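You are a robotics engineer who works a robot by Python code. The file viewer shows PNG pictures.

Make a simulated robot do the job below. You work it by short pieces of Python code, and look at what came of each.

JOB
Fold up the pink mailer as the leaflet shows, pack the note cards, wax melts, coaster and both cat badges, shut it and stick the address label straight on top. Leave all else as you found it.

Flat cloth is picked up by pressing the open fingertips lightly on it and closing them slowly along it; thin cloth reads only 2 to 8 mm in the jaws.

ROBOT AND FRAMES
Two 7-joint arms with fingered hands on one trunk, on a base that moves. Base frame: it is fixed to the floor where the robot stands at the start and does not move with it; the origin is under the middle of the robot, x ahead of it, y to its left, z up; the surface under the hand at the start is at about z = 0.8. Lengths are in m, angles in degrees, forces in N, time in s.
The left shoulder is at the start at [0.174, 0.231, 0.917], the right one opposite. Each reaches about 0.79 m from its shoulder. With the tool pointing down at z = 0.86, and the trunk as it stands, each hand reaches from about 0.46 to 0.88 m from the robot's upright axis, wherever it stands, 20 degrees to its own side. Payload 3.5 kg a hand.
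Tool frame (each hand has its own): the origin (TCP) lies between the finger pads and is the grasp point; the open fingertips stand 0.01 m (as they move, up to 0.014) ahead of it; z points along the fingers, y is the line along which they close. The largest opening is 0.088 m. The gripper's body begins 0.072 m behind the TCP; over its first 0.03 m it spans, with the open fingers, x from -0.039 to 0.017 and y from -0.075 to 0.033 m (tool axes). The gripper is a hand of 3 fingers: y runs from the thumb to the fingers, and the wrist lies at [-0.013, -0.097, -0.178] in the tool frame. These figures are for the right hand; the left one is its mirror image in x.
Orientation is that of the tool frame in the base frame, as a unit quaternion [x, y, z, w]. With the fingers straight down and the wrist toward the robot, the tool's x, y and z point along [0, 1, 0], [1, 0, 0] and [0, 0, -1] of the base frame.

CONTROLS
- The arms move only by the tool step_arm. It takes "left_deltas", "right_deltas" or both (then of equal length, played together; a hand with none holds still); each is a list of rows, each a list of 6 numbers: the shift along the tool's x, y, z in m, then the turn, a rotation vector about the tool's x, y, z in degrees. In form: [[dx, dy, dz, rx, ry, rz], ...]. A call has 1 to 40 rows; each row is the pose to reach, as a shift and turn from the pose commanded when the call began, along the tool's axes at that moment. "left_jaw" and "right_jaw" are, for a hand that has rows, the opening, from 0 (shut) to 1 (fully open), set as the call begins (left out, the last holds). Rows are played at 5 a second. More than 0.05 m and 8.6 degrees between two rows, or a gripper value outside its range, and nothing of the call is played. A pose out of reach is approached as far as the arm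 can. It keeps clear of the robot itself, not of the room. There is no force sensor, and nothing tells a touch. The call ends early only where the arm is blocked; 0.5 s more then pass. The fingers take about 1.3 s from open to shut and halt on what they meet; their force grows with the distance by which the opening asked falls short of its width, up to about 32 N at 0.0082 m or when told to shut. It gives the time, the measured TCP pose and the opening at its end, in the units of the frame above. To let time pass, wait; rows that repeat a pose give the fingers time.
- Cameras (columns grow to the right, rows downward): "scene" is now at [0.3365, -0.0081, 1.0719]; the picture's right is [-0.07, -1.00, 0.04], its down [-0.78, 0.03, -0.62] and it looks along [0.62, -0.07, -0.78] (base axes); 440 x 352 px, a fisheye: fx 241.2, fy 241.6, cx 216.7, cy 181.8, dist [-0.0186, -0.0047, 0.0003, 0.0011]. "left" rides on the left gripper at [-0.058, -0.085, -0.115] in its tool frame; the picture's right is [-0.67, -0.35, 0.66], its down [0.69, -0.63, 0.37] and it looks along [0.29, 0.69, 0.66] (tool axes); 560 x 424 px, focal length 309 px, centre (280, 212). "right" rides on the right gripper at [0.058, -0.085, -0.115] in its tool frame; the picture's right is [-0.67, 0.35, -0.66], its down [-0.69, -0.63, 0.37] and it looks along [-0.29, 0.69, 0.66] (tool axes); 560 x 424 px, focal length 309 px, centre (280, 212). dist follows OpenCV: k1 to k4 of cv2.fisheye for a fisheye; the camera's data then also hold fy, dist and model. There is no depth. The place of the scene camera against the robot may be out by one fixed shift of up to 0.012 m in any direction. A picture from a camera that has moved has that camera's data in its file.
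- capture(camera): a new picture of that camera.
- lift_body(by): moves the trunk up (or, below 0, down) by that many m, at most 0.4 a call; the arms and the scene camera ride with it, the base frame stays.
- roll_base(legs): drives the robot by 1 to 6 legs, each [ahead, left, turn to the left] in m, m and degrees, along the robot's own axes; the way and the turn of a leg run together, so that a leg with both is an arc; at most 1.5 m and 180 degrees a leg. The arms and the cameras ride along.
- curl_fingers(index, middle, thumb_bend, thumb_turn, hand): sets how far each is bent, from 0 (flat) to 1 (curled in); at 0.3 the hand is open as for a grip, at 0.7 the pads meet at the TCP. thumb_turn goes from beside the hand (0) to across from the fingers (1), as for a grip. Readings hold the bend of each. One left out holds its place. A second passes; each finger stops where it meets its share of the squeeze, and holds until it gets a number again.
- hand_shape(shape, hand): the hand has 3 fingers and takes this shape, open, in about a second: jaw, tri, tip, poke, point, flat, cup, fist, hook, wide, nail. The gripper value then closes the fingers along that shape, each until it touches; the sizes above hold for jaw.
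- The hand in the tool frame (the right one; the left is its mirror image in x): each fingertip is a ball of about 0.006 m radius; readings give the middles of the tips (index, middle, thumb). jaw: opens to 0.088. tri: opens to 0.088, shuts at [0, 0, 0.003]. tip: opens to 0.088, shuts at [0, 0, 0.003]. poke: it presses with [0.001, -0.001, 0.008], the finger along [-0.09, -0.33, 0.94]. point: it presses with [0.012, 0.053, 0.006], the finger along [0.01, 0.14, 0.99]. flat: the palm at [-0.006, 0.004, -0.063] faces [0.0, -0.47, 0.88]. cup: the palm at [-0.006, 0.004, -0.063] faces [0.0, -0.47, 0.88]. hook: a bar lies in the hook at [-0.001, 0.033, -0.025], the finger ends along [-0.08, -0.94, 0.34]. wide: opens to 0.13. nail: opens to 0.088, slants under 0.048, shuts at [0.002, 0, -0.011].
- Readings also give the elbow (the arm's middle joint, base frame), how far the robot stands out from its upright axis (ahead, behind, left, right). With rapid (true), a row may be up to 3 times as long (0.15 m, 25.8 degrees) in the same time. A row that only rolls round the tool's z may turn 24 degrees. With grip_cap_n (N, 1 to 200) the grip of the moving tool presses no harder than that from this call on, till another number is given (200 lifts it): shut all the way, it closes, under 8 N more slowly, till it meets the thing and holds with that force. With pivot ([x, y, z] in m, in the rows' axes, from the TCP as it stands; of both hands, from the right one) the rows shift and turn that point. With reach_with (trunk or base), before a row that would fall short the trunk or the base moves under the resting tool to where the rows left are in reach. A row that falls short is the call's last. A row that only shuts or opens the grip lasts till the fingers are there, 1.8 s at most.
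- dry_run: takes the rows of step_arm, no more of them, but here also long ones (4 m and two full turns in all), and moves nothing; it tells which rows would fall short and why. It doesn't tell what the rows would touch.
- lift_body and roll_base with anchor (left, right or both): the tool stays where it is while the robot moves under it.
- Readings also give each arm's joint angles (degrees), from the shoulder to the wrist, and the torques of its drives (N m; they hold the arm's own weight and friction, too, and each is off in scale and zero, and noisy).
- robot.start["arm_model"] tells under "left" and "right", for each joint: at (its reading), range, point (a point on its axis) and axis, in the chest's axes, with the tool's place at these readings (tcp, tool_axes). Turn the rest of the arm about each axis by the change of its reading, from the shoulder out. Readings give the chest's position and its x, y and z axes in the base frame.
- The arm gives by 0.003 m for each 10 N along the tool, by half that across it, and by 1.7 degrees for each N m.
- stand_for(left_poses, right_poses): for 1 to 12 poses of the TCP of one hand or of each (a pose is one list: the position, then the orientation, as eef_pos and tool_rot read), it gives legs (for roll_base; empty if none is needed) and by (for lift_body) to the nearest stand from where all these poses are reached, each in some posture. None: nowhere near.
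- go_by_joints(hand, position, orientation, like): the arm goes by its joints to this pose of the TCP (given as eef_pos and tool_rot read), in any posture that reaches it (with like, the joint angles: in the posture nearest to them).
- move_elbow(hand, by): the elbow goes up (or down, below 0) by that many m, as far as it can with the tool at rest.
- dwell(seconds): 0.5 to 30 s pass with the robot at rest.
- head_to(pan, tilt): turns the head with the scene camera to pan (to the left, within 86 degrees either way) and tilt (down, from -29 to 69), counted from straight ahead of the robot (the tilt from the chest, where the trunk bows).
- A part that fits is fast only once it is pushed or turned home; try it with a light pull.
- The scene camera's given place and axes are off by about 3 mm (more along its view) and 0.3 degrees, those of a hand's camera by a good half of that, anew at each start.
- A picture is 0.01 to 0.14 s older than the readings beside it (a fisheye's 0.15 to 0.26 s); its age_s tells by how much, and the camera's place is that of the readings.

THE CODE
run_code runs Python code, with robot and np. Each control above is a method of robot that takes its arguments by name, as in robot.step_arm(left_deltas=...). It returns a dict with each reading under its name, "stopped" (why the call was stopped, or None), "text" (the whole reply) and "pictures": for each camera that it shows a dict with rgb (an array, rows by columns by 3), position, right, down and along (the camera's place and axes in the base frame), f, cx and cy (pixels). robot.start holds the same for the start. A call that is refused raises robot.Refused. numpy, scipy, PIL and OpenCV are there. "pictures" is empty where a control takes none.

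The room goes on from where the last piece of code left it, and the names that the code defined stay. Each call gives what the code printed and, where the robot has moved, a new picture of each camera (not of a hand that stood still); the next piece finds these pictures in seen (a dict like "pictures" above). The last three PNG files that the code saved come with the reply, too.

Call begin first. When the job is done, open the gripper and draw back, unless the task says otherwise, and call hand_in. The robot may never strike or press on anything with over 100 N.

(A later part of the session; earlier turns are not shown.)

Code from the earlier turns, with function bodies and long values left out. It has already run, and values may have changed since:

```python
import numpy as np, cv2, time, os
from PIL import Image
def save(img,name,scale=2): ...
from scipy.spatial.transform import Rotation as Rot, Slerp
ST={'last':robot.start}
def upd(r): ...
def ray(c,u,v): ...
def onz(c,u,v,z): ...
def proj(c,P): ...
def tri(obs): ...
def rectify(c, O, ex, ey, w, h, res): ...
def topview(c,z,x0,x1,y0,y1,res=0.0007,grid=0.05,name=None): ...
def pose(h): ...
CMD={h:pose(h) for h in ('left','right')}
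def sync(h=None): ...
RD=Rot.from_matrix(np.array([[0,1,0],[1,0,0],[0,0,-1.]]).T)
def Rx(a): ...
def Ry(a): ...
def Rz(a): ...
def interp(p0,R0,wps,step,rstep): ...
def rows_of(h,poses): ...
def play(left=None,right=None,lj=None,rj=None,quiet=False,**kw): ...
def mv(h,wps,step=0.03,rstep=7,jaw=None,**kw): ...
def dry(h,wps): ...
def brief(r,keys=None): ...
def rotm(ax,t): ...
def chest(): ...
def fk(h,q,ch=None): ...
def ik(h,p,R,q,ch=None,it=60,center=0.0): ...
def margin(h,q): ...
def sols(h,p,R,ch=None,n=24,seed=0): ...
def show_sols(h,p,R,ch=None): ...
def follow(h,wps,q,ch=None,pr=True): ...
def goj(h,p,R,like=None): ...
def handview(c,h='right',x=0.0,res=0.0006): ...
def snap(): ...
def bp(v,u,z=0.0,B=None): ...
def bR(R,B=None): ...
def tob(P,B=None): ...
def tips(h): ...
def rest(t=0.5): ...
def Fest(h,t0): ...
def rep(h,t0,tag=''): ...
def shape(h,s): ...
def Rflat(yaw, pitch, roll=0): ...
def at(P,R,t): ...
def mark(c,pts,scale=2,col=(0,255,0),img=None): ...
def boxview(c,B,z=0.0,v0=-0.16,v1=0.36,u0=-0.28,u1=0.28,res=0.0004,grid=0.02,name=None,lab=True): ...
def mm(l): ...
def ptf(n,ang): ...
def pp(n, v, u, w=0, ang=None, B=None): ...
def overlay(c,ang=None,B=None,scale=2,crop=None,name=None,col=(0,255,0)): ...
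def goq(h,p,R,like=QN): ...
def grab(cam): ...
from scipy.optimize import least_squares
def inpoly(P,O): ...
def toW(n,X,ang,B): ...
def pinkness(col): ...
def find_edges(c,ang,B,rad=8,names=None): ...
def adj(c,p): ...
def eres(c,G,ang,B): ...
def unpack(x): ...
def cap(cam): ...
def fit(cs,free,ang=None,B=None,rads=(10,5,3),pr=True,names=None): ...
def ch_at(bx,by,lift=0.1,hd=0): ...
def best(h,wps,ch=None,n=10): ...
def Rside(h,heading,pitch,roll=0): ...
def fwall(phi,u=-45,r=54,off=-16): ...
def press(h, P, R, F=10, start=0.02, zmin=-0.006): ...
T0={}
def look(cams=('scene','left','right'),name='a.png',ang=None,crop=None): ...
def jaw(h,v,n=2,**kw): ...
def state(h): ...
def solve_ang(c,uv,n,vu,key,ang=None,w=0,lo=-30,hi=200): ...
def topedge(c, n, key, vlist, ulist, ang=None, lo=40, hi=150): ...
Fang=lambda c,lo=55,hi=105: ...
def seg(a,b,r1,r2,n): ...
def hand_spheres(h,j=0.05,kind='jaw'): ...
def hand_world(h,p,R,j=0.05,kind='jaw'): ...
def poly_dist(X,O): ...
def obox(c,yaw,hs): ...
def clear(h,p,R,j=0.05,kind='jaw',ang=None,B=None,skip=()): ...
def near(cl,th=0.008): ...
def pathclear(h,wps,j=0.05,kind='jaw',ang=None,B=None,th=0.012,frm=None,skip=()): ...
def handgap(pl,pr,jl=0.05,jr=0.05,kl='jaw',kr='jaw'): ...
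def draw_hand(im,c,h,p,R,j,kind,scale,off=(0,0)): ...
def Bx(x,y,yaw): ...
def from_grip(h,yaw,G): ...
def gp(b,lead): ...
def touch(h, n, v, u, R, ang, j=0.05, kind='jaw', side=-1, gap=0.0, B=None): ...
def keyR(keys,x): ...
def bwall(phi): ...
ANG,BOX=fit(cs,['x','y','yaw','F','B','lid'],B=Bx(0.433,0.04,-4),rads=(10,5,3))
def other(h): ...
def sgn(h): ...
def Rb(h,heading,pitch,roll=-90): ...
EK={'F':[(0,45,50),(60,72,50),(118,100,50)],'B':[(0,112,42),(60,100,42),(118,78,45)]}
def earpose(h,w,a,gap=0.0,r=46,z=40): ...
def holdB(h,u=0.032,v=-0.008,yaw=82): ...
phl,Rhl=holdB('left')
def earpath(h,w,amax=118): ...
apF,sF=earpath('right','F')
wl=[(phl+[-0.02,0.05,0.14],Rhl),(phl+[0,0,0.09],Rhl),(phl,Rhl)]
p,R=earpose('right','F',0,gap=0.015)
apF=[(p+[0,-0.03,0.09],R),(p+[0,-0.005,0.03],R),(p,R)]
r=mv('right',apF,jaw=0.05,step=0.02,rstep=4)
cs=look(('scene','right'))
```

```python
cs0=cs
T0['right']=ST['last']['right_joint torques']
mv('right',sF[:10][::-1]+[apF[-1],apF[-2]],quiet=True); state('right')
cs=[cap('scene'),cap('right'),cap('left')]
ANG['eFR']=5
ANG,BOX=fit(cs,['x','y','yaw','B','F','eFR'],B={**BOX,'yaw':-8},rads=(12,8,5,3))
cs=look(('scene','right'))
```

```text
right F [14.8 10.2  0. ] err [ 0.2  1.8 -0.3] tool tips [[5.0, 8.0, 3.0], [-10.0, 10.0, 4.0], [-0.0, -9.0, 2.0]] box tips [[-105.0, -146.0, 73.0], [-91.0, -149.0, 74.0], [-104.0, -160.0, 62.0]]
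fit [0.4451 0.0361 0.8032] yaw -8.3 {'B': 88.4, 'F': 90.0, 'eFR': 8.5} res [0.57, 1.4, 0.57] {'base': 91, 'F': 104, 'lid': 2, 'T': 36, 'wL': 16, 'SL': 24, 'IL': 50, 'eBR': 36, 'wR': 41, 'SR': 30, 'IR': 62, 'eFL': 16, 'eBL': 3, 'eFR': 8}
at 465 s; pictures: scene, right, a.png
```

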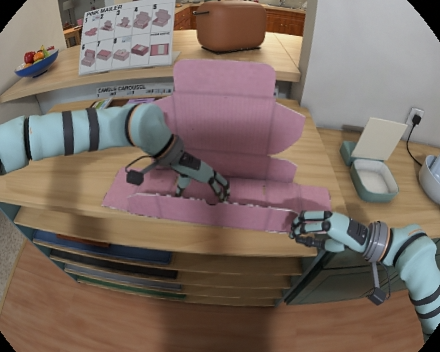

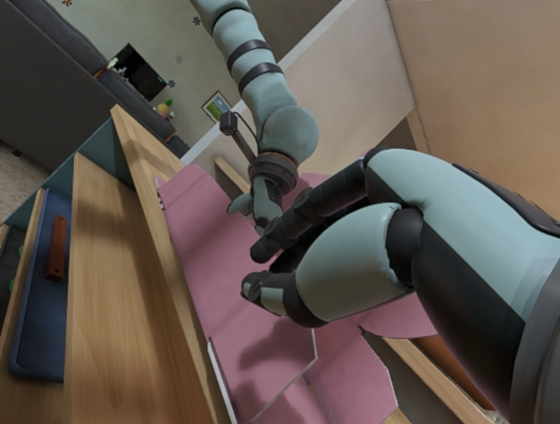

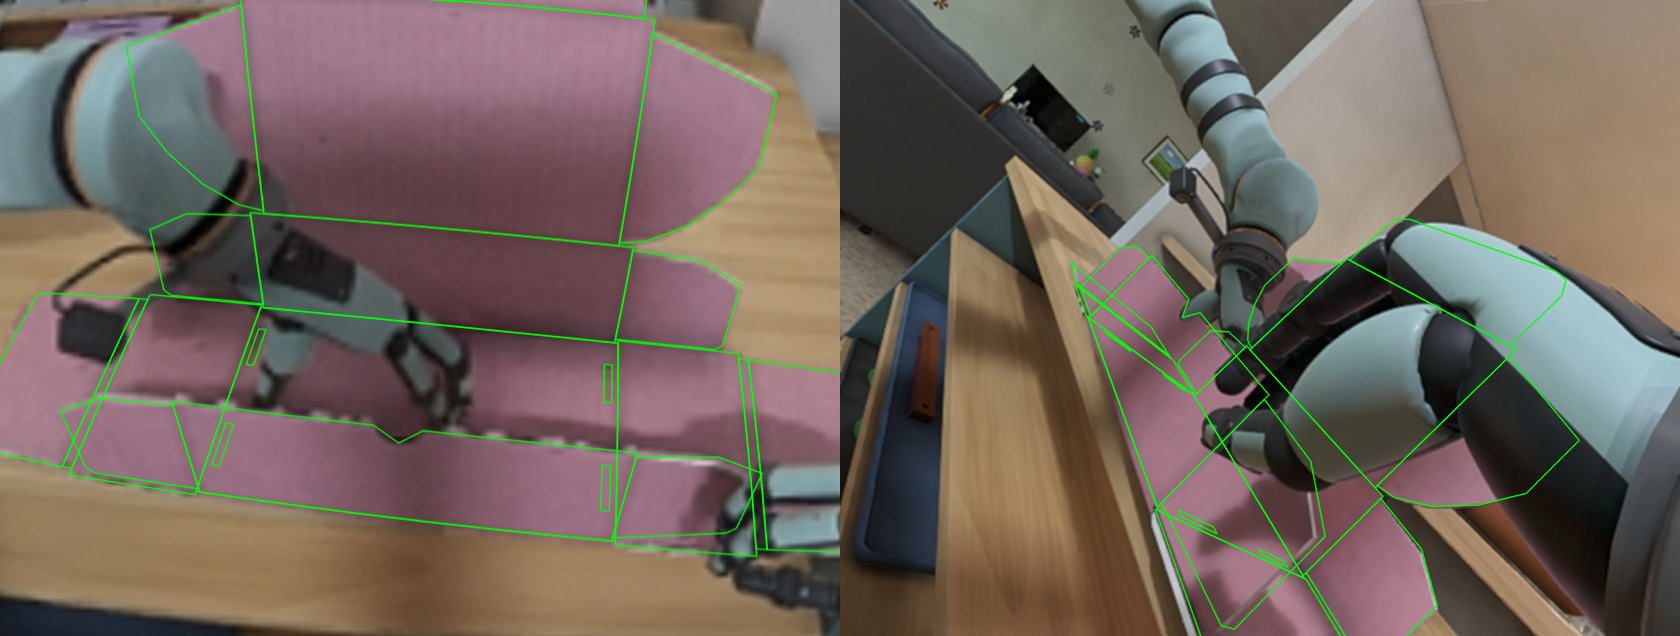

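```python
def fitpts(obs,free,ang=None,B=None):
    # obs: (cam, (u,v), panel, v_mm, u_mm, w_mm)
    ang=dict(ANG if ang is None else ang); B=dict(B or BOX)
    def un(x):
        a=dict(ang); b={'o':B['o'].copy(),'yaw':B['yaw']}
        for k,v in zip(free,x):
            if k in 'xyz' and len(k)==1: b['o']['xyz'.index(k)]+=v/1000
            elif k=='yaw': b['yaw']+=v
            else: a[k]=a.get(k,0)+v
        return a,b
    def fun(x):
        a,b=un(x); return np.r_[np.concatenate([proj(c,pp(n,v,u,w,a,b))-uv for c,uv,n,v,u,w in obs]),x/100]
    s_=least_squares(fun,np.zeros(len(free))); a,b=un(s_.x)
    print('pts',np.round(b['o'],4),'yaw %.1f'%b['yaw'],{k:round(float(a[k]),1) for k in free if k in a},'res',np.round(s_.fun[:2*len(obs)],1).tolist()); return a,b
a,b=fit(cs0[:1],['x','y','yaw','B'],{**ANG,'F':108},rads=(6,4,3))
a,b=fitpts([(cs0[1],(219,362),'eFR',-76,-170.5,-3)],['F','eFR'],{**a,'F':108,'eFR':20},b)
Image.fromarray(np.hstack([cv2.resize(overlay(cs0[0],a,b,scale=4,crop=(130,130,350,260)),(1075,636)),overlay(cs0[1],a,b,scale=1.5)])).save('a.png')
```

```text
fit [0.4455 0.0379 0.8032] yaw -8.1 {'B': 87.2} res [0.44] {'base': 35, 'F': 34, 'lid': 2, 'T': 37, 'wL': 7, 'SL': 12, 'IL': 34, 'eBR': 14, 'wR': 25, 'SR': 12, 'IR': 17}
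pts [0.4455 0.0379 0.8032] yaw -8.1 {'F': 108.9, 'eFR': 13.8} res [0.0, 0.0]
at 465 s; pictures: a.png
```

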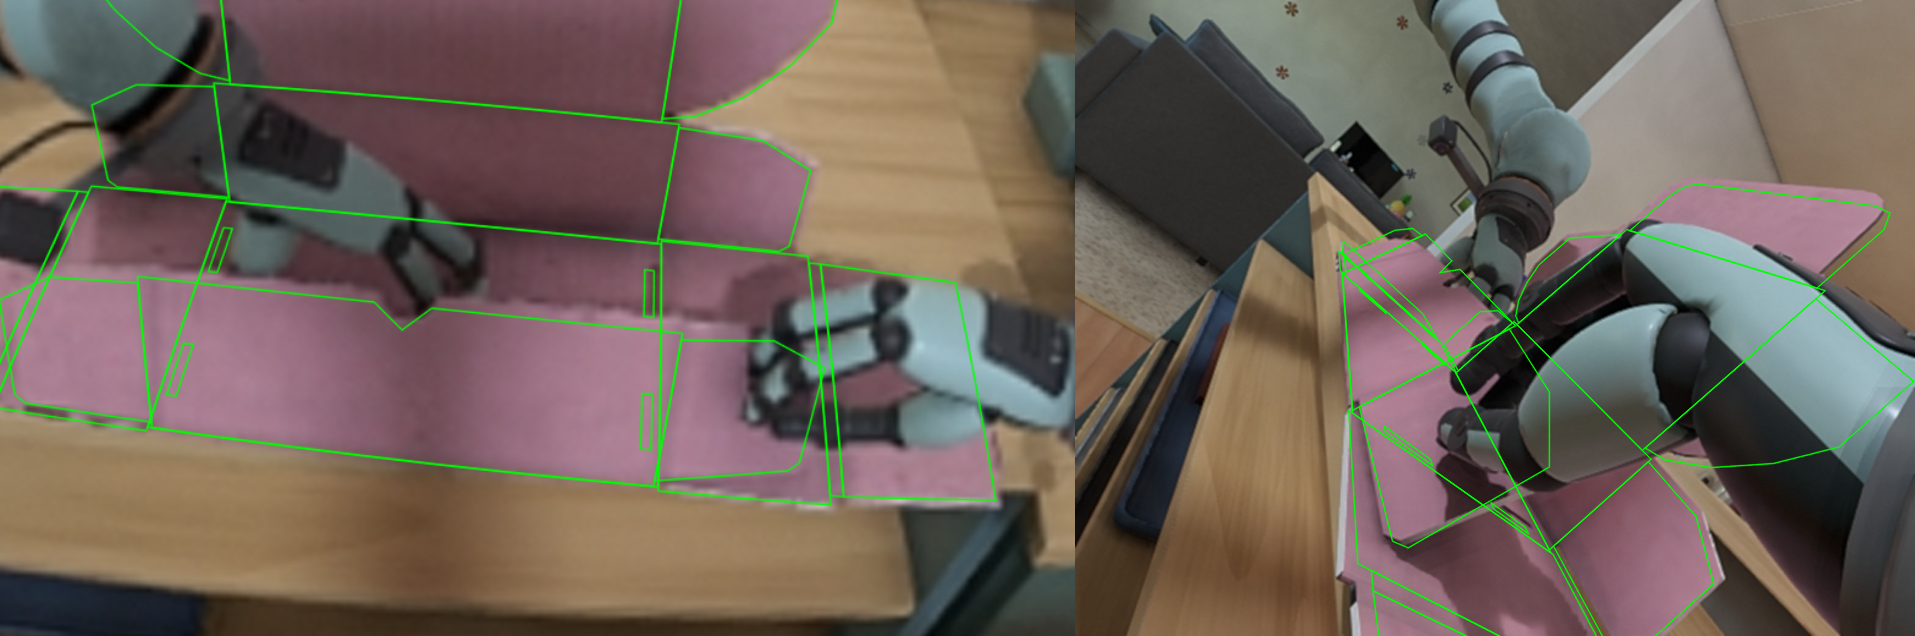

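```python
JP=-0.06
EK={'F':[(0,Rside('right',35,55,-20)),(45,Rside('right',55,52,-45)),(90,Rside('right',80,48,-80)),(118,Rside('right',95,45,-90))],
    'B':[(0,Rside('right',118,45,-90)),(60,Rside('right',108,45,-90)),(118,Rside('right',82,45,-90))]}
MIR=np.diag([1,-1,1.]); MX=np.diag([-1,1,1.])
def mir(h,R): return R if h=='right' else Rot.from_matrix(MIR@R.as_matrix()@MX)
def tipat(h,P,R,t=(0.001,0.0032,0.003)):
    t=np.array(t)*[sgn(h),1,1]; return np.array(P)-R.apply(t),R
def earpose(h,w,a,gap=0.0,r=52,z=None):
    sn='R' if h=='right' else 'L'; n='e'+w+sn; s=-sgn(h)
    z=np.interp(a,[0,60,118],[12,13,20]) if z is None else z
    R=bR(mir(h,keyR(EK[w],a)))
    return tipat(h,pp(n,(69+z)*(1 if w=='B' else -1),s*(106+r),-9-gap*1000,{**ANG,n:a}),R)
for w in 'FB':
    for a in (0,20,45,70,90,118):
        p,R=earpose('right',w,a); an={**ANG,'e'+w+'R':a}
        if w=='B': an['eFR']=92
        print(w,a,near(clear('right',p,R,JP,'poke',ang=an),0.012))
    for o in best('right',[earpose('right',w,a) for a in range(0,119,10)])[:3]: print(o)
```

```text
F 0 indextip/eFR:0 middle/eFR:6 middletip/eFR:8 indextip/SR:8 index/eFR:8
F 20 indextip/eFR:-0 index/eFR:5 middle/eFR:5 indextip/SR:6 middletip/eFR:11
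F 45 indextip/eFR:-0 middle/eFR:1 index/eFR:2 indextip/SR:7 indextip/table:10
F 70 index/eFR:-1 indextip/eFR:-0 middle/eFR:-0 indextip/SR:8 indextip/table:11
F 90 index/eFR:-1 indextip/eFR:-0 middle/eFR:4 indextip/SR:11
F 118 index/eFR:-0 indextip/eFR:-0 middle/eFR:9
(np.float64(18.367996319389135), array([ 32.,  59., -14., 126., 104., -64., -46.]), array([ 43.,  23.,   3.,  90., 127., -97., -34.]), 64)
(np.float64(17.704454077661808), array([ 43.,  76., -33., 126., -94.,  41., 105.]), array([ 53.,  55., -37.,  91., -54.,  58.,  82.]), 41)
(np.float64(16.29505967895382), array([ 90.,  89., -92., 128., -55.,  13.,  88.]), array([ 68.,  65., -64.,  92., -23.,  49.,  64.]), 13)
B 0 index/eBR:-5 indextip/eBR:-0 indextip/SR:8 indextip/table:9 middle/eBR:11 thumbtip/eBR:11 thumb/eBR:12
B 20 index/eBR:-3 indextip/eBR:-0 indextip/SR:7 indextip/table:9 middle/eBR:10
B 45 index/eBR:-1 indextip/eBR:-0 indextip/SR:8 middle/eBR:9 indextip/table:10
B 70 index/eBR:-0 indextip/eBR:-0 middle/eBR:7 indextip/SR:10
B 90 index/eBR:-0 indextip/eBR:-0 middle/eBR:5
B 118 indextip/eBR:-0 index/eBR:-0 middle/eBR:2 thumbtip/eFR:8 thumb/eFR:8
at 465 s; pictures: none, as the robot has not moved
```

```python
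EK['F']=[(0,Rside('right',35,55,-20)),(45,Rside('right',48,48,-25)),(90,Rside('right',80,44,-70)),(118,Rside('right',100,43,-90))]
EK['B']=[(0,Rside('right',124,44,-102)),(60,Rside('right',112,44,-97)),(118,Rside('right',78,44,-90))]
for w in 'FB':
    for a in (0,20,45,70,90,118):
        p,R=earpose('right',w,a); an={**ANG,'e'+w+'R':a}
        if w=='B': an['eFR']=92
        print(w,a,near(clear('right',p,R,JP,'poke',ang=an),0.008))
shape('right','poke')
p,R=CMD['left']; mv('left',(p+[0,0,-0.002],R),quiet=True); state('left')
p,R=earpose('right','F',0,gap=0.012)
ap=[(p+[-0.01,0,0.03],R),(p,R)]
pathclear('right',ap,JP,'poke',th=0.012)
sF=[earpose('right','F',a) for a in list(range(0,118,5))+[118]]
print(dry('right',ap+sF[::2])[:200])
mv('right',ap,step=0.015,rstep=4); r=rest(); T0['right']=r['right_joint torques']
mv('right',sF[:9],quiet=True); state('right')
ANG['eFR']=38
cs=look(('scene','right'))
```

```text
F 0 indextip/eFR:0 middle/eFR:6 middletip/eFR:8 indextip/SR:8 index/eFR:8
F 20 indextip/eFR:0 index/eFR:6 indextip/SR:6
F 45 indextip/eFR:-0 index/eFR:4 middle/eFR:6 indextip/SR:7
F 70 indextip/eFR:-0 index/eFR:0 middle/eFR:2
F 90 index/eFR:-0 indextip/eFR:-0 middle/eFR:5
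F 118 indextip/eFR:-0 index/eFR:0
B 0 indextip/eBR:-0 index/eBR:0 indextip/SR:8
B 20 indextip/eBR:-0 index/eBR:1 indextip/SR:7
B 45 indextip/eBR:-0 index/eBR:0 indextip/SR:8
B 70 indextip/eBR:-0 index/eBR:-0 middle/eBR:8
B 90 indextip/eBR:-0 index/eBR:-0 middle/eBR:6
B 118 indextip/eBR:-0 index/eBR:0 middle/eBR:3 thumbtip/eFR:6 thumb/eFR:6
right poke [0.71, 0.93, 1.0, 1.0] [[0.0013, 0.0002, 0.0026], [-0.0073, -0.0026, -0.0396], [0.0046, -0.0034, -0.0338]]
left F [ 3.   0.2 14.8] err [1.4 0.7 5.5] tool tips [[-4.0, 50.0, 2.0], [9.0, 50.0, 3.0], [0.0, -50.0, 0.0]] box tips [[-12.0, -19.0, 6.0], [1.0, -18.0, 5.0], [-16.0, 81.0, 5.0]]
right n=17 
every row is in reach
right fingertips at the last pose, as now bent (base frame): [[0.412, -0.052, 0.822], [0.422, -0.084, 0.849], [0.41, -0.08, 0.845]]
right at [ 0.3313 -0.1106  0.8178] err mm [-1.8  0.6  0.2] deg 0.2 open 0.0
right F [-0.8  0.4 -1.3] err [-0.7  1.6  1.4] tool tips [[2.0, 1.0, 2.0], [-7.0, -3.0, -40.0], [5.0, -3.0, -34.0]] box tips [[-43.0, -153.0, 13.0], [-54.0, -174.0, 49.0], [-60.0, -174.0, 38.0]]
at 475 s; pictures: scene, right, left, a.png
```

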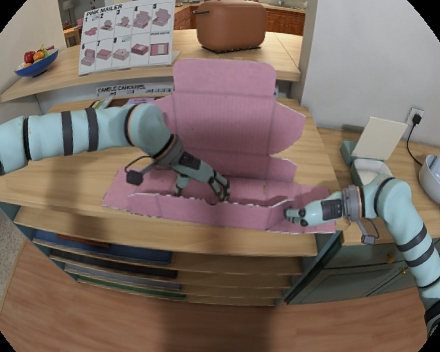

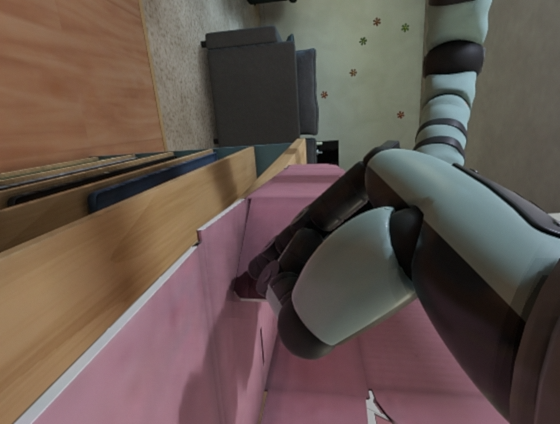

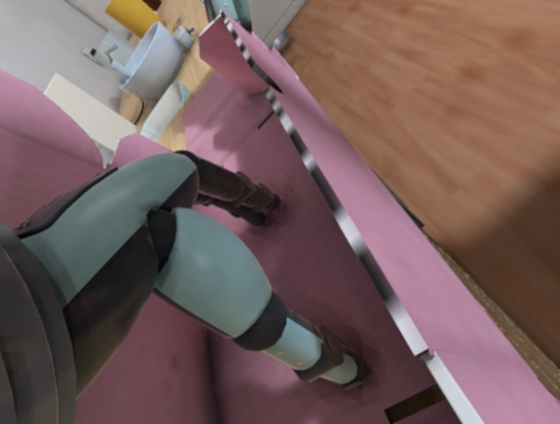

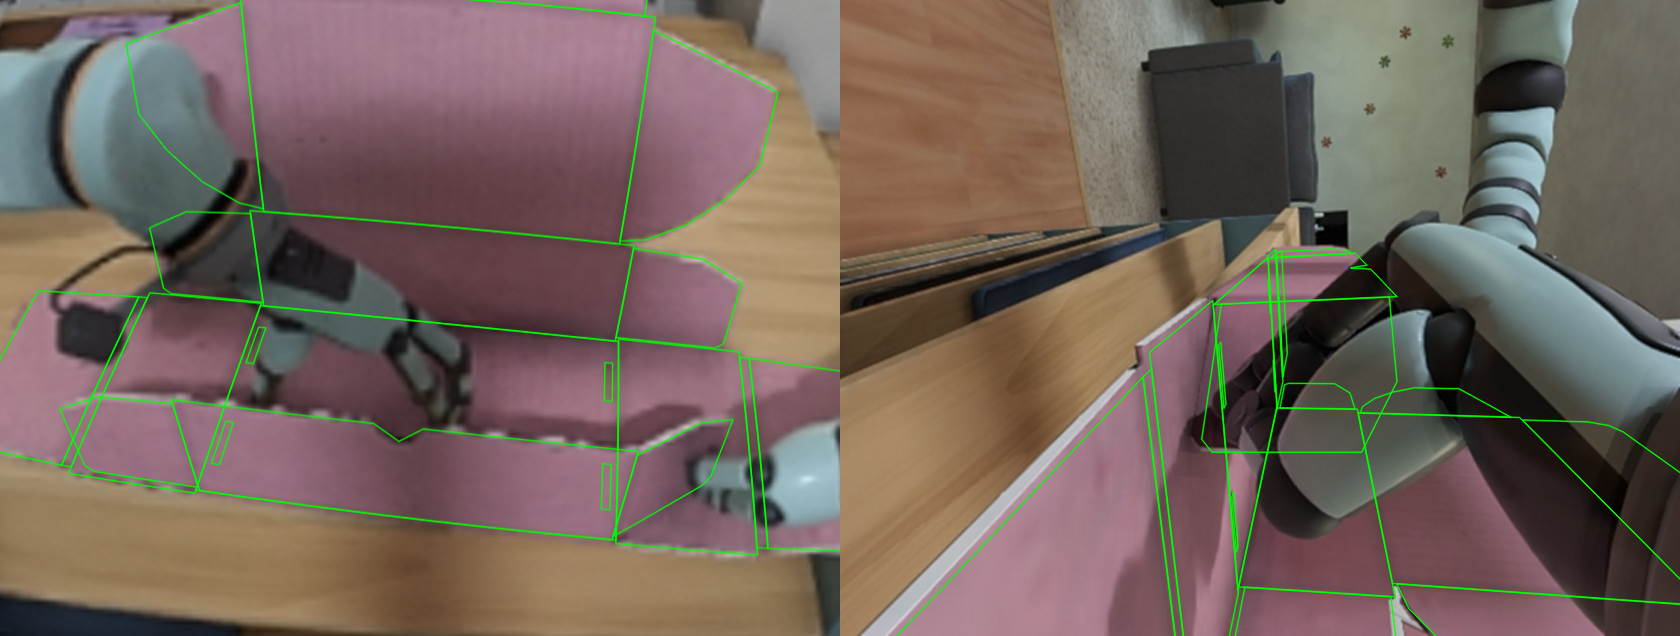

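```python
mv('right',sF[9:],quiet=True); state('right'); rest(15)
c1_=cap('scene')
mv('right',sF[14:-1][::-1],quiet=True); rest(1)
c2_=cap('scene'); c3_=cap('left')
Image.fromarray(np.hstack([overlay(c1_,{**ANG,'eFR':116},scale=6,crop=(210,160,320,250)),overlay(c2_,{**ANG,'eFR':90},scale=6,crop=(210,160,320,250)),overlay(c3_,{**ANG,'eFR':90},scale=3,crop=(120,0,340,180))])).save('a.png')
```

```text
right F [-3.3 -7.  -2.8] err [0.2 0.9 2. ] tool tips [[2.0, -0.0, 3.0], [-7.0, -3.0, -39.0], [5.0, -3.0, -34.0]] box tips [[-19.0, -92.0, 20.0], [-5.0, -122.0, 46.0], [-17.0, -120.0, 42.0]]
at 498 s; pictures: scene, right, a.png
```

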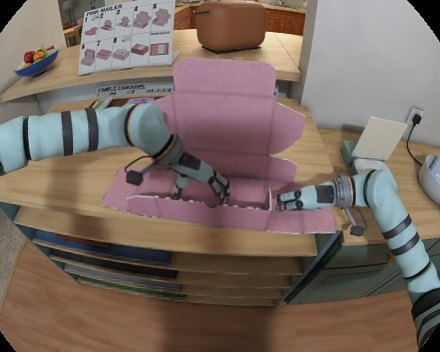

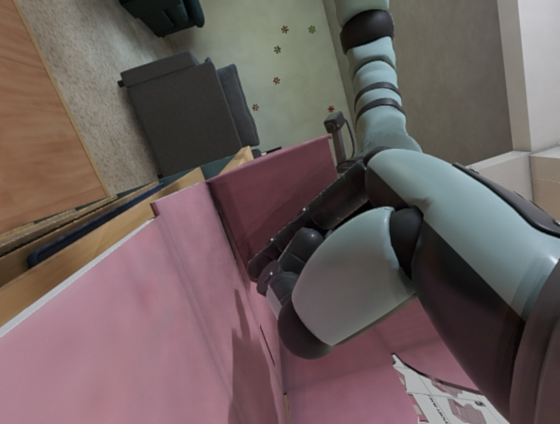

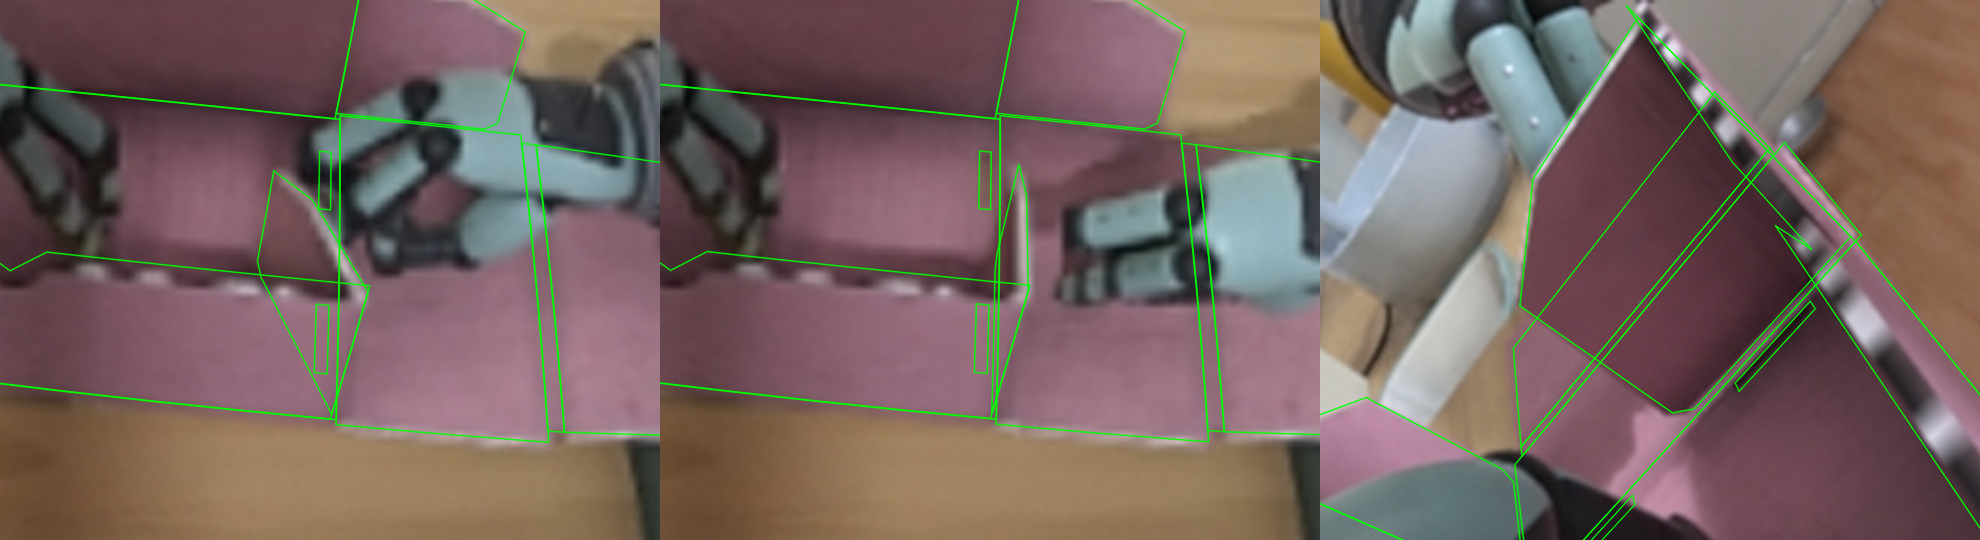

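```python
ANG['eFR']=90; ANG['F']=89
p,R=earpose('right','B',0,gap=0.012)
pc,Rc=CMD['right']
sB=[earpose('right','B',a) for a in list(range(0,118,5))+[118]]
ap=[(bp(-0.02,-0.19,0.035),Rc),(bp(0.04,-0.205,0.04),R),(bp(0.09,-0.195,0.03),R),(p,R)]
pathclear('right',ap,JP,'poke',th=0.02)
print(dry('right',ap+sB[::2])[:400]); follow('right',[CMD['right']]+ap+sB,ST['last']['right_joint angles'])
print(ST['last']['left_joint angles'])
for o in best('right',sB[::2],ch_at(-0.07,0.02))[:3]: print(o)
```

```text
right n=26 wrist/feederlid:-18@21 indextip/table:8@25 indextip/eBR:11@23 index/eBR:11@24 indextip/SR:12@0 thumb/table:16@25 thumb/SR:19@0
right hand would fall short: row 2, 3, 4, 5, 6, 7 (row 2: joint 5 at its end (1 is at the shoulder); short by 0.011 m and 8.0 degrees; another posture of the arm reaches the last pose; with reach_with the robot looks for a place from which the rows are in reach)
right fingertips at the last pose, as now bent (base frame): [[0.449, -0.056, 0.824], [0.447, -0.089, 0.849], [0.437, -0.081, 0.846]]
right start [ 39.  41.  -7. 100. 129. -81. -60.] end [ 169.  146.  138.    3.  163. -163.  -59.] margin 1 err 1.1977 minJ6 19 elbowz 0.80
[109.1, 49.1, -97.3, 84.4, -58.2, 50.8, 109.7]
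(np.float64(34.356281958746436), array([ 80.,  47., -74.,  43., -47., 114.,  42.]), array([ 54.,  67., -55., 110., -17.,  19.,  73.]), 19)
(np.float64(34.102322244097024), array([  90.,   47., -104.,   43.,  -24.,  114.,   32.]), array([ 61.,  70., -64., 110.,   7.,  19.,  53.]), 19)
(np.float64(27.443687618054867), array([  92.,   46., -109.,   43., -124., -115.,  -74.]), array([  76.,   72.,  -84.,  110., -130.,  -25., -145.]), 25)
at 500 s; pictures: scene
```

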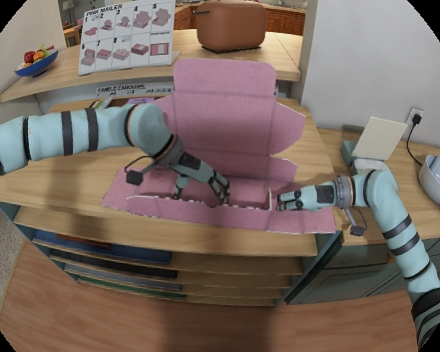

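```python
EK['B']=[(0,Rside('right',98,32,-175)),(60,Rside('right',95,32,-170)),(118,Rside('right',88,34,-150))]
for a in (0,20,45,70,90,105,118):
    p,R=earpose('right','B',a); print(a,near(clear('right',p,R,JP,'poke',ang={**ANG,'eBR':a}),0.012))
p,R=earpose('right','B',0,gap=0.012)
sB=[earpose('right','B',a) for a in list(range(0,118,5))+[118]]
ap=[(bp(-0.02,-0.19,0.04),Rc),(bp(0.03,-0.20,0.045),R),(bp(0.09,-0.195,0.03),R),(p,R)]
pathclear('right',ap,JP,'poke',th=0.02)
print(dry('right',ap+sB[::2])[:400]); follow('right',[CMD['right']]+ap+sB,ST['last']['right_joint angles']);
```

```text
0 thumb/eBR:-0 indextip/eBR:0 thumbtip/eBR:3 indextip/SR:8 indextip/table:8 index/eBR:11
20 indextip/eBR:0 thumb/eBR:2 indextip/SR:7 thumbtip/eBR:7 indextip/table:9
45 indextip/eBR:0 indextip/SR:8 thumb/eBR:8 indextip/table:10
70 indextip/eBR:0 indextip/SR:10 index/eBR:10
90 indextip/eBR:-0 index/eBR:6
105 indextip/eBR:-0 index/eBR:4 thumb/eFR:7
118 indextip/eBR:-0 thumb/eFR:1 index/eBR:1 thumbtip/eFR:7 middle/eBR:11
right n=44 thumb/eBR:2@43 indextip/table:8@43 thumbtip/eBR:10@43 indextip/eBR:12@43 indextip/SR:12@0 index/table:14@43 middle/table:15@43 middletip/table:18@43
every row is in reach
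right fingertips at the last pose, as now bent (base frame): [[0.448, -0.054, 0.825], [0.442, -0.093, 0.84], [0.439, -0.082, 0.846]]
right start [ 39.  41.  -7. 100. 129. -81. -60.] end [ 35.  37. -14. 108.  78. -41.  34.] margin 30 err 0.0000 minJ6 41 elbowz 0.78
at 502 s; pictures: scene
```

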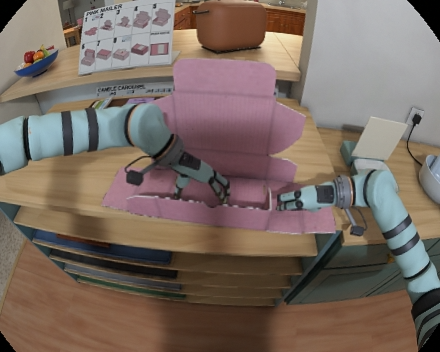

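```python
EK['B']=[(0,Rside('right',100,28,-175)),(60,Rside('right',95,30,-170)),(95,Rside('right',86,35,-145)),(118,Rside('right',80,38,-128))]
def earB(h,a,gap=0): return earpose(h,'B',a,gap,r=np.interp(a,[0,50],[55,52]))
for a in (0,20,95,105,118):
    p,R=earB('right',a); print(a,near(clear('right',p,R,JP,'poke',ang={**ANG,'eBR':a}),0.012))
p,R=earB('right',0,gap=0.010)
sB=[earB('right',a) for a in list(range(0,118,5))+[118]]
ap=[(bp(-0.02,-0.19,0.04),Rc),(bp(0.03,-0.205,0.045),R),(bp(0.09,-0.20,0.025),R),(p,R)]
pathclear('right',ap,JP,'poke',th=0.012)
r=mv('right',ap,step=0.015,rstep=5); r2=rest(); T0['right']=r2['right_joint torques']
if not r['bad']:
    mv('right',sB[:10],quiet=True); state('right')
ANG['eBR']=43
cs=look(('scene','right'))
```

```text
0 indextip/eBR:0 thumb/eBR:4 thumbtip/eBR:7 indextip/SR:8 indextip/table:8 index/eBR:11
20 indextip/eBR:0 thumb/eBR:5 indextip/SR:7 indextip/table:9 thumbtip/eBR:10
95 indextip/eBR:-0 index/eBR:5
105 indextip/eBR:-0 index/eBR:3 thumb/eFR:7 thumbtip/eFR:11
118 thumb/eFR:-1 indextip/eBR:-0 index/eBR:1 thumbtip/eFR:3 middle/eBR:10
right n=44 thumb/eBR:5@43 indextip/table:8@43 indextip/eBR:10@43
right at [ 0.5056 -0.1347  0.8171] err mm [-0.7  4.6  2.2] deg 0.1 open 0.0
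right F [ 0.3 -0.9  1.2] err [0.1 1.6 1.5] tool tips [[2.0, -0.0, 2.0], [-7.0, -4.0, -39.0], [5.0, -3.0, -34.0]] box tips [[35.0, -149.0, 16.0], [37.0, -189.0, 28.0], [35.0, -179.0, 35.0]]
at 516 s; pictures: scene, right, a.png
```

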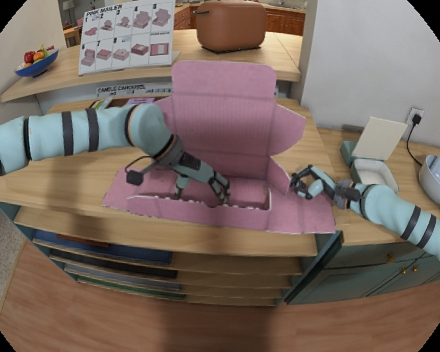

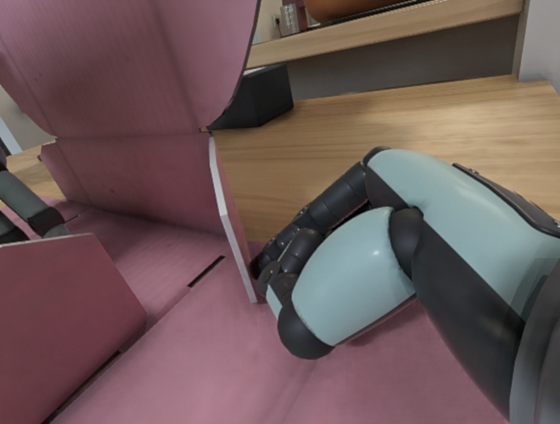

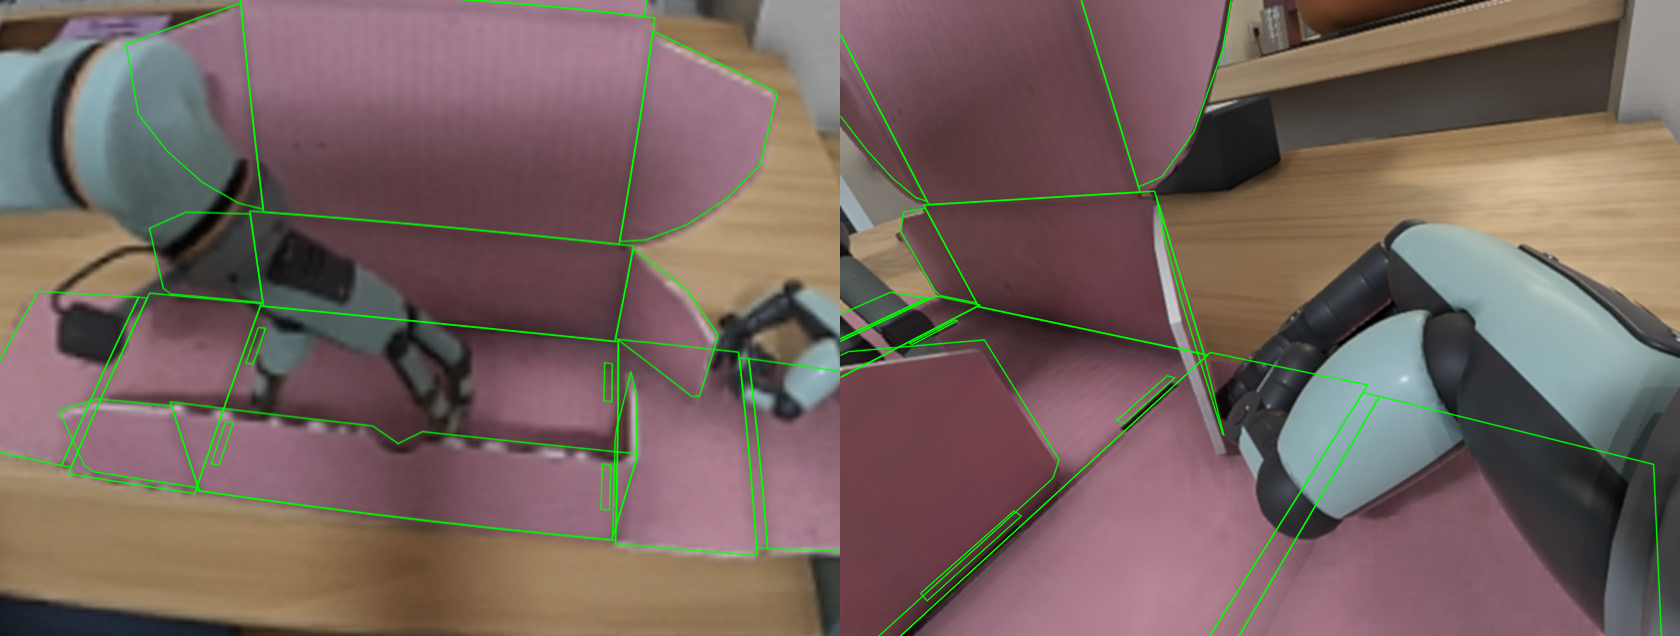

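```python
def earB(h,a,gap=0): return earpose(h,'B',a,gap,r=np.interp(a,[0,50,80,110],[55,52,52,45]))
sB=[earB('right',a) for a in list(range(0,118,5))+[118]]
mv('right',sB[10:],quiet=True); state('right'); rest(15)
c1_=cap('scene')
mv('right',sB[14:-1][::-1],quiet=True)
p,R=CMD['right']; mv('right',(p+Rz(BOX['yaw']).apply([0,-0.03,0.02]),R),quiet=True); rest(1)
c2_=cap('scene'); c3_=cap('right'); ANG['eBR']=90
Image.fromarray(np.hstack([overlay(c1_,{**ANG,'eBR':116},scale=6,crop=(210,140,320,246)),overlay(c2_,scale=6,crop=(210,140,320,246)),overlay(c3_,scale=1.5)])).save('a.png')
```

```text
right F [-4.3 -4.8  3.1] err [-0.8  1.1  0.9] tool tips [[1.0, 3.0, 3.0], [-7.0, -4.0, -39.0], [5.0, -3.0, -34.0]] box tips [[25.0, -92.0, 22.0], [20.0, -131.0, 39.0], [12.0, -121.0, 42.0]]
at 540 s; pictures: scene, right
```

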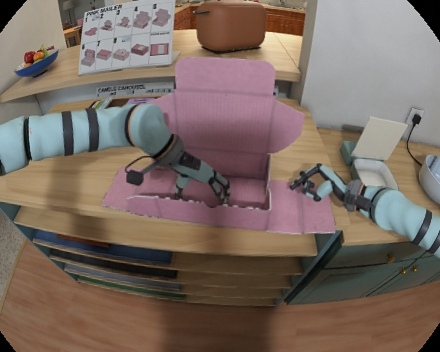

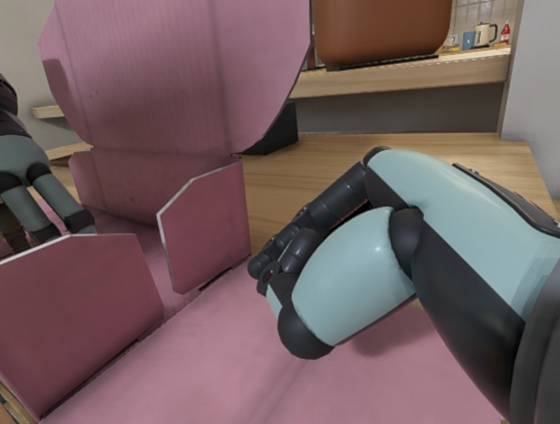

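```python
ANG,BOX=fit([c2_,c3_],['x','y','yaw','B','lid'],rads=(8,5,3))
ANG,_=fitpts([(c3_,(159,213),'eBR',124,-170.5,-1),(c3_,(191,179),'eBR',138,-145,-1),(c3_,(133,235),'eFR',-124,-170.5,-1),(c3_,(70,236),'eFR',-138,-145,-1)],['eBR','eFR','F'])
Image.fromarray(np.hstack([overlay(c1_,{**ANG,'eBR':116},scale=6,crop=(210,140,320,246)),overlay(c2_,scale=6,crop=(210,140,320,246)),overlay(c3_,scale=1.5)])).save('b.png')
```

```text
fit [0.4441 0.0355 0.8032] yaw -8.4 {'B': 81.9, 'lid': 4.1} res [0.41, 0.56] {'base': 35, 'F': 34, 'B': 13, 'lid': 2, 'T': 37, 'wL': 32, 'SL': 13, 'IL': 40, 'eBR': 19, 'wR': 31, 'SR': 19, 'IR': 30, 'eBL': 8}
pts [0.4441 0.0355 0.8032] yaw -8.4 {'eBR': 92.6, 'eFR': 85.2, 'F': 87.8} res [0.5, -11.3, 4.6, -10.9, 5.1, -4.0, -2.2, -5.9]
at 540 s; pictures: none, as the robot has not moved
```

```python
ANG,_=fitpts([(c3_,(159,213),'eBR',124,-170.5,0),(c3_,(191,179),'eBR',138,-145,0),(c3_,(133,235),'eFR',-124,-170.5,0),(c3_,(70,236),'eFR',-138,-145,0),(c3_,(311,22),'wR',203,-163,0),(c3_,(232,153),'lid',144,-98,0)],['eBR','eFR','F','B','lid'])
Image.fromarray(np.hstack([overlay(c2_,scale=4,crop=(190,40,320,252)),overlay(c3_,scale=2)])).save('b.png')
```

```text
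pts [0.4441 0.0355 0.8032] yaw -8.4 {'eBR': 88.4, 'eFR': 84.7, 'F': 87.9, 'B': 86.1, 'lid': -1.6} res [-0.2, 0.3, 0.6, -4.1, 5.1, -4.0, -2.2, -6.3, -2.9, 12.2, -5.1, -2.1]
at 540 s; pictures: b.png
```

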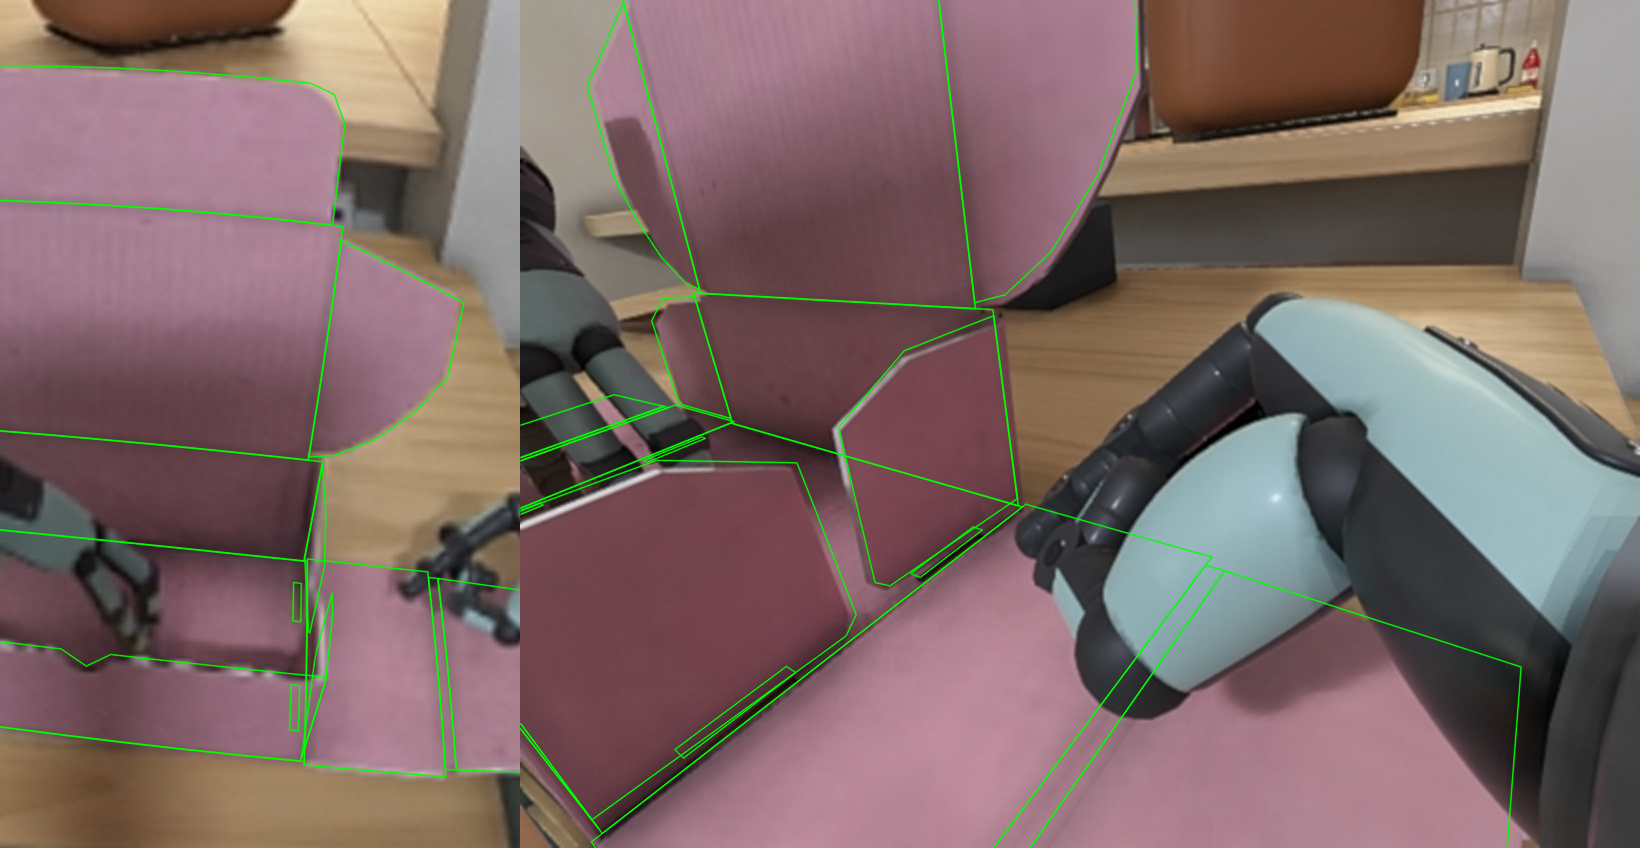

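```python
ANG.update(eFR=88,eBR=89,F=88,B=86,lid=-1.5)
p,R=CMD['left']
pe,Re=earpose('left','F',0,gap=0.012)
wl=[(p+[0,0,0.02],R),(p+[-0.01,0,0.10],R),(bp(-0.05,0.17,0.15),R),(pe+[-0.015,0.02,0.10],Re)]
pathclear('left',wl,j=1,th=0.012); print(dry('left',wl)[:100])
mv('left',wl,step=0.02,rstep=5)
shape('left','poke')
phr,Rhr=holdB('right')
p,R=CMD['right']
wr=[(bp(0.0,-0.19,0.11),Rb('right',90,45,-130)),(bp(-0.01,-0.12,0.14),Rhr),(phr+[0,0,0.11],Rhr)]
pathclear('right',wr,JP,'poke',th=0.025); print(dry('right',wr+[(phr,Rhr)])[:100])
mv('right',wr,step=0.02,rstep=5)
shape('right','jaw'); rest()
cs=[cap('scene'),cap('right'),cap('left')]; ANG,BOX=fit(cs,['x','y','yaw','B'],rads=(5,3))
phr,Rhr=holdB('right'); pathclear('right',[(phr,Rhr)],1,th=0.015,skip=('base','table'))
print(ST['last']['left_joint angles'],ST['last']['right_joint angles'])
```

```text
left n=38 indextip/base:2@0 middletip/base:2@0 thumbtip/base:3@0 indextip/table:5@0 middletip/table:5@0 thumbtip/table:6@0
every row is in reach
left fingertips at the last pose, as now bent (base frame): [[0.338, 0.188, 0.
left at [0.3647 0.2317 0.9182] err mm [1.  3.  1.4] deg 0.2 open 0.0883
left poke [0.71, 0.93, 1.0, 1.0] [[-0.0015, 0.0009, 0.0031], [0.0078, -0.0031, -0.0398], [-0.0051, -0.003, -0.0342]]
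right n=33 
every row is in reach
right fingertips at the last pose, as now bent (base frame): [[0.429, 0.007, 0
right at [0.4315 0.0093 0.9223] err mm [-0.   4.3  0.1] deg 0.4 open 0.0
right jaw [0.3, 0.3, 0.35, 0.97] [[0.0048, 0.0487, 0.002], [-0.009, 0.0496, 0.0034], [-0.0001, -0.0501, 0.0011]]
fit [0.4454 0.0366 0.8032] yaw -8.6 {'B': 86.2} res [0.6, 1.42, 0.42] {'base': 66, 'F': 71, 'B': 2, 'lid': 3, 'T': 42, 'eBL': 19, 'wL': 39, 'SL': 32, 'IL': 76, 'eBR': 10, 'wR': 10, 'SR': 32, 'IR': 53, 'eFR': 12}
right n=12 
[98.2, 95.0, -83.3, 114.6, -38.5, 54.0, 52.6] [92.0, 49.6, -50.8, 95.1, 117.4, -83.2, 13.9]
at 558 s; pictures: scene, right, left
```

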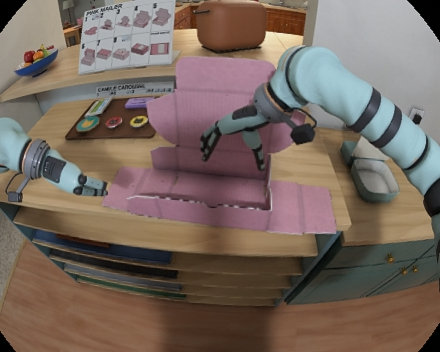

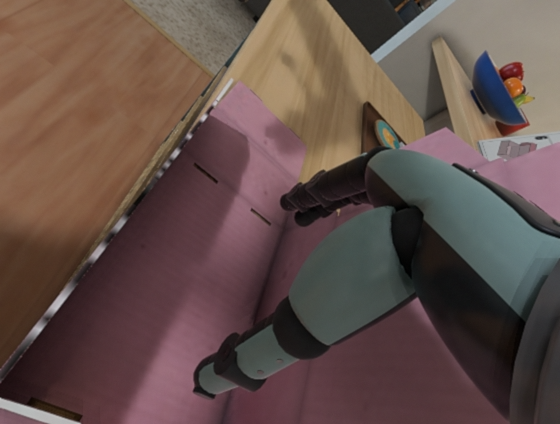

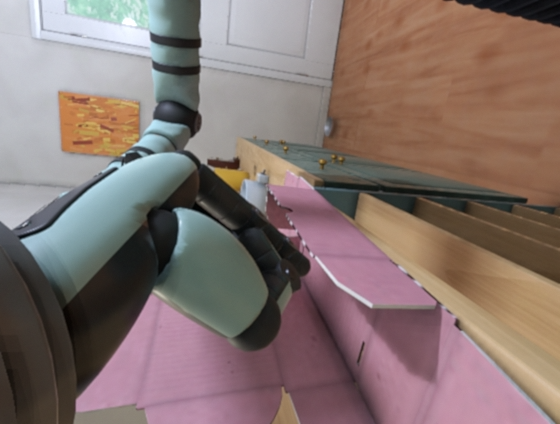

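```python
press('right',phr,Rhr,F=13,zmin=-0.008)
p,R=earpose('left','F',0,gap=0.012)
ap=[(p+[-0.01,0,0.04],R),(p,R)]
sF=[earpose('left','F',a) for a in list(range(0,119,5))+[119]]
pathclear('left',ap,JP,'poke',th=0.012)
for a in (0,45,90,118): print(a,near(clear('left',*earpose('left','F',a),JP,'poke',ang={**ANG,'eFL':a}),0.012))
t=dry('left',ap+sF[::2]); print(t[:200])
if t.startswith('every'):
    mv('left',ap,step=0.015,rstep=4); r=rest(); T0['left']=r['left_joint torques']
    mv('left',sF[:10],quiet=True); state('left')
    ANG['eFL']=43
cs=look(('scene','right'))
```

```text
right press dz -0.008 F [ 0.8 -2.7 14.6] tips [[-6.0, 18.0, 7.0], [8.0, 18.0, 7.0], [-15.0, -81.0, 6.0]]
left n=12 
0 indextip/eFL:0 middle/eFL:5 middletip/eFL:6 index/eFL:7 indextip/SL:8 indextip/table:12
45 indextip/eFL:-0 index/eFL:4 middle/eFL:5 indextip/SL:8 indextip/table:11
90 index/eFL:-0 indextip/eFL:-0 middle/eFL:5 camera/table:8 camera/IL:10
118 indextip/eFL:-0 index/eFL:1 middle/eFL:11
every row is in reach
left fingertips at the last pose, as now bent (base frame): [[0.438, 0.131, 0.824], [0.458, 0.16, 0.85], [0.445, 0.16, 0.846]]
left at [0.382  0.2135 0.8175] err mm [1.4 3.4 0.7] deg 0.2 open 0.0
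left F [-1.  -0.2 -2.5] err [-1.3  2.5 -0.3] tool tips [[-1.0, 0.0, 2.0], [8.0, -3.0, -40.0], [-5.0, -3.0, -34.0]] box tips [[-40.0, 154.0, 13.0], [-50.0, 176.0, 49.0], [-58.0, 176.0, 37.0]]
at 575 s; pictures: scene, right, left, a.png
```

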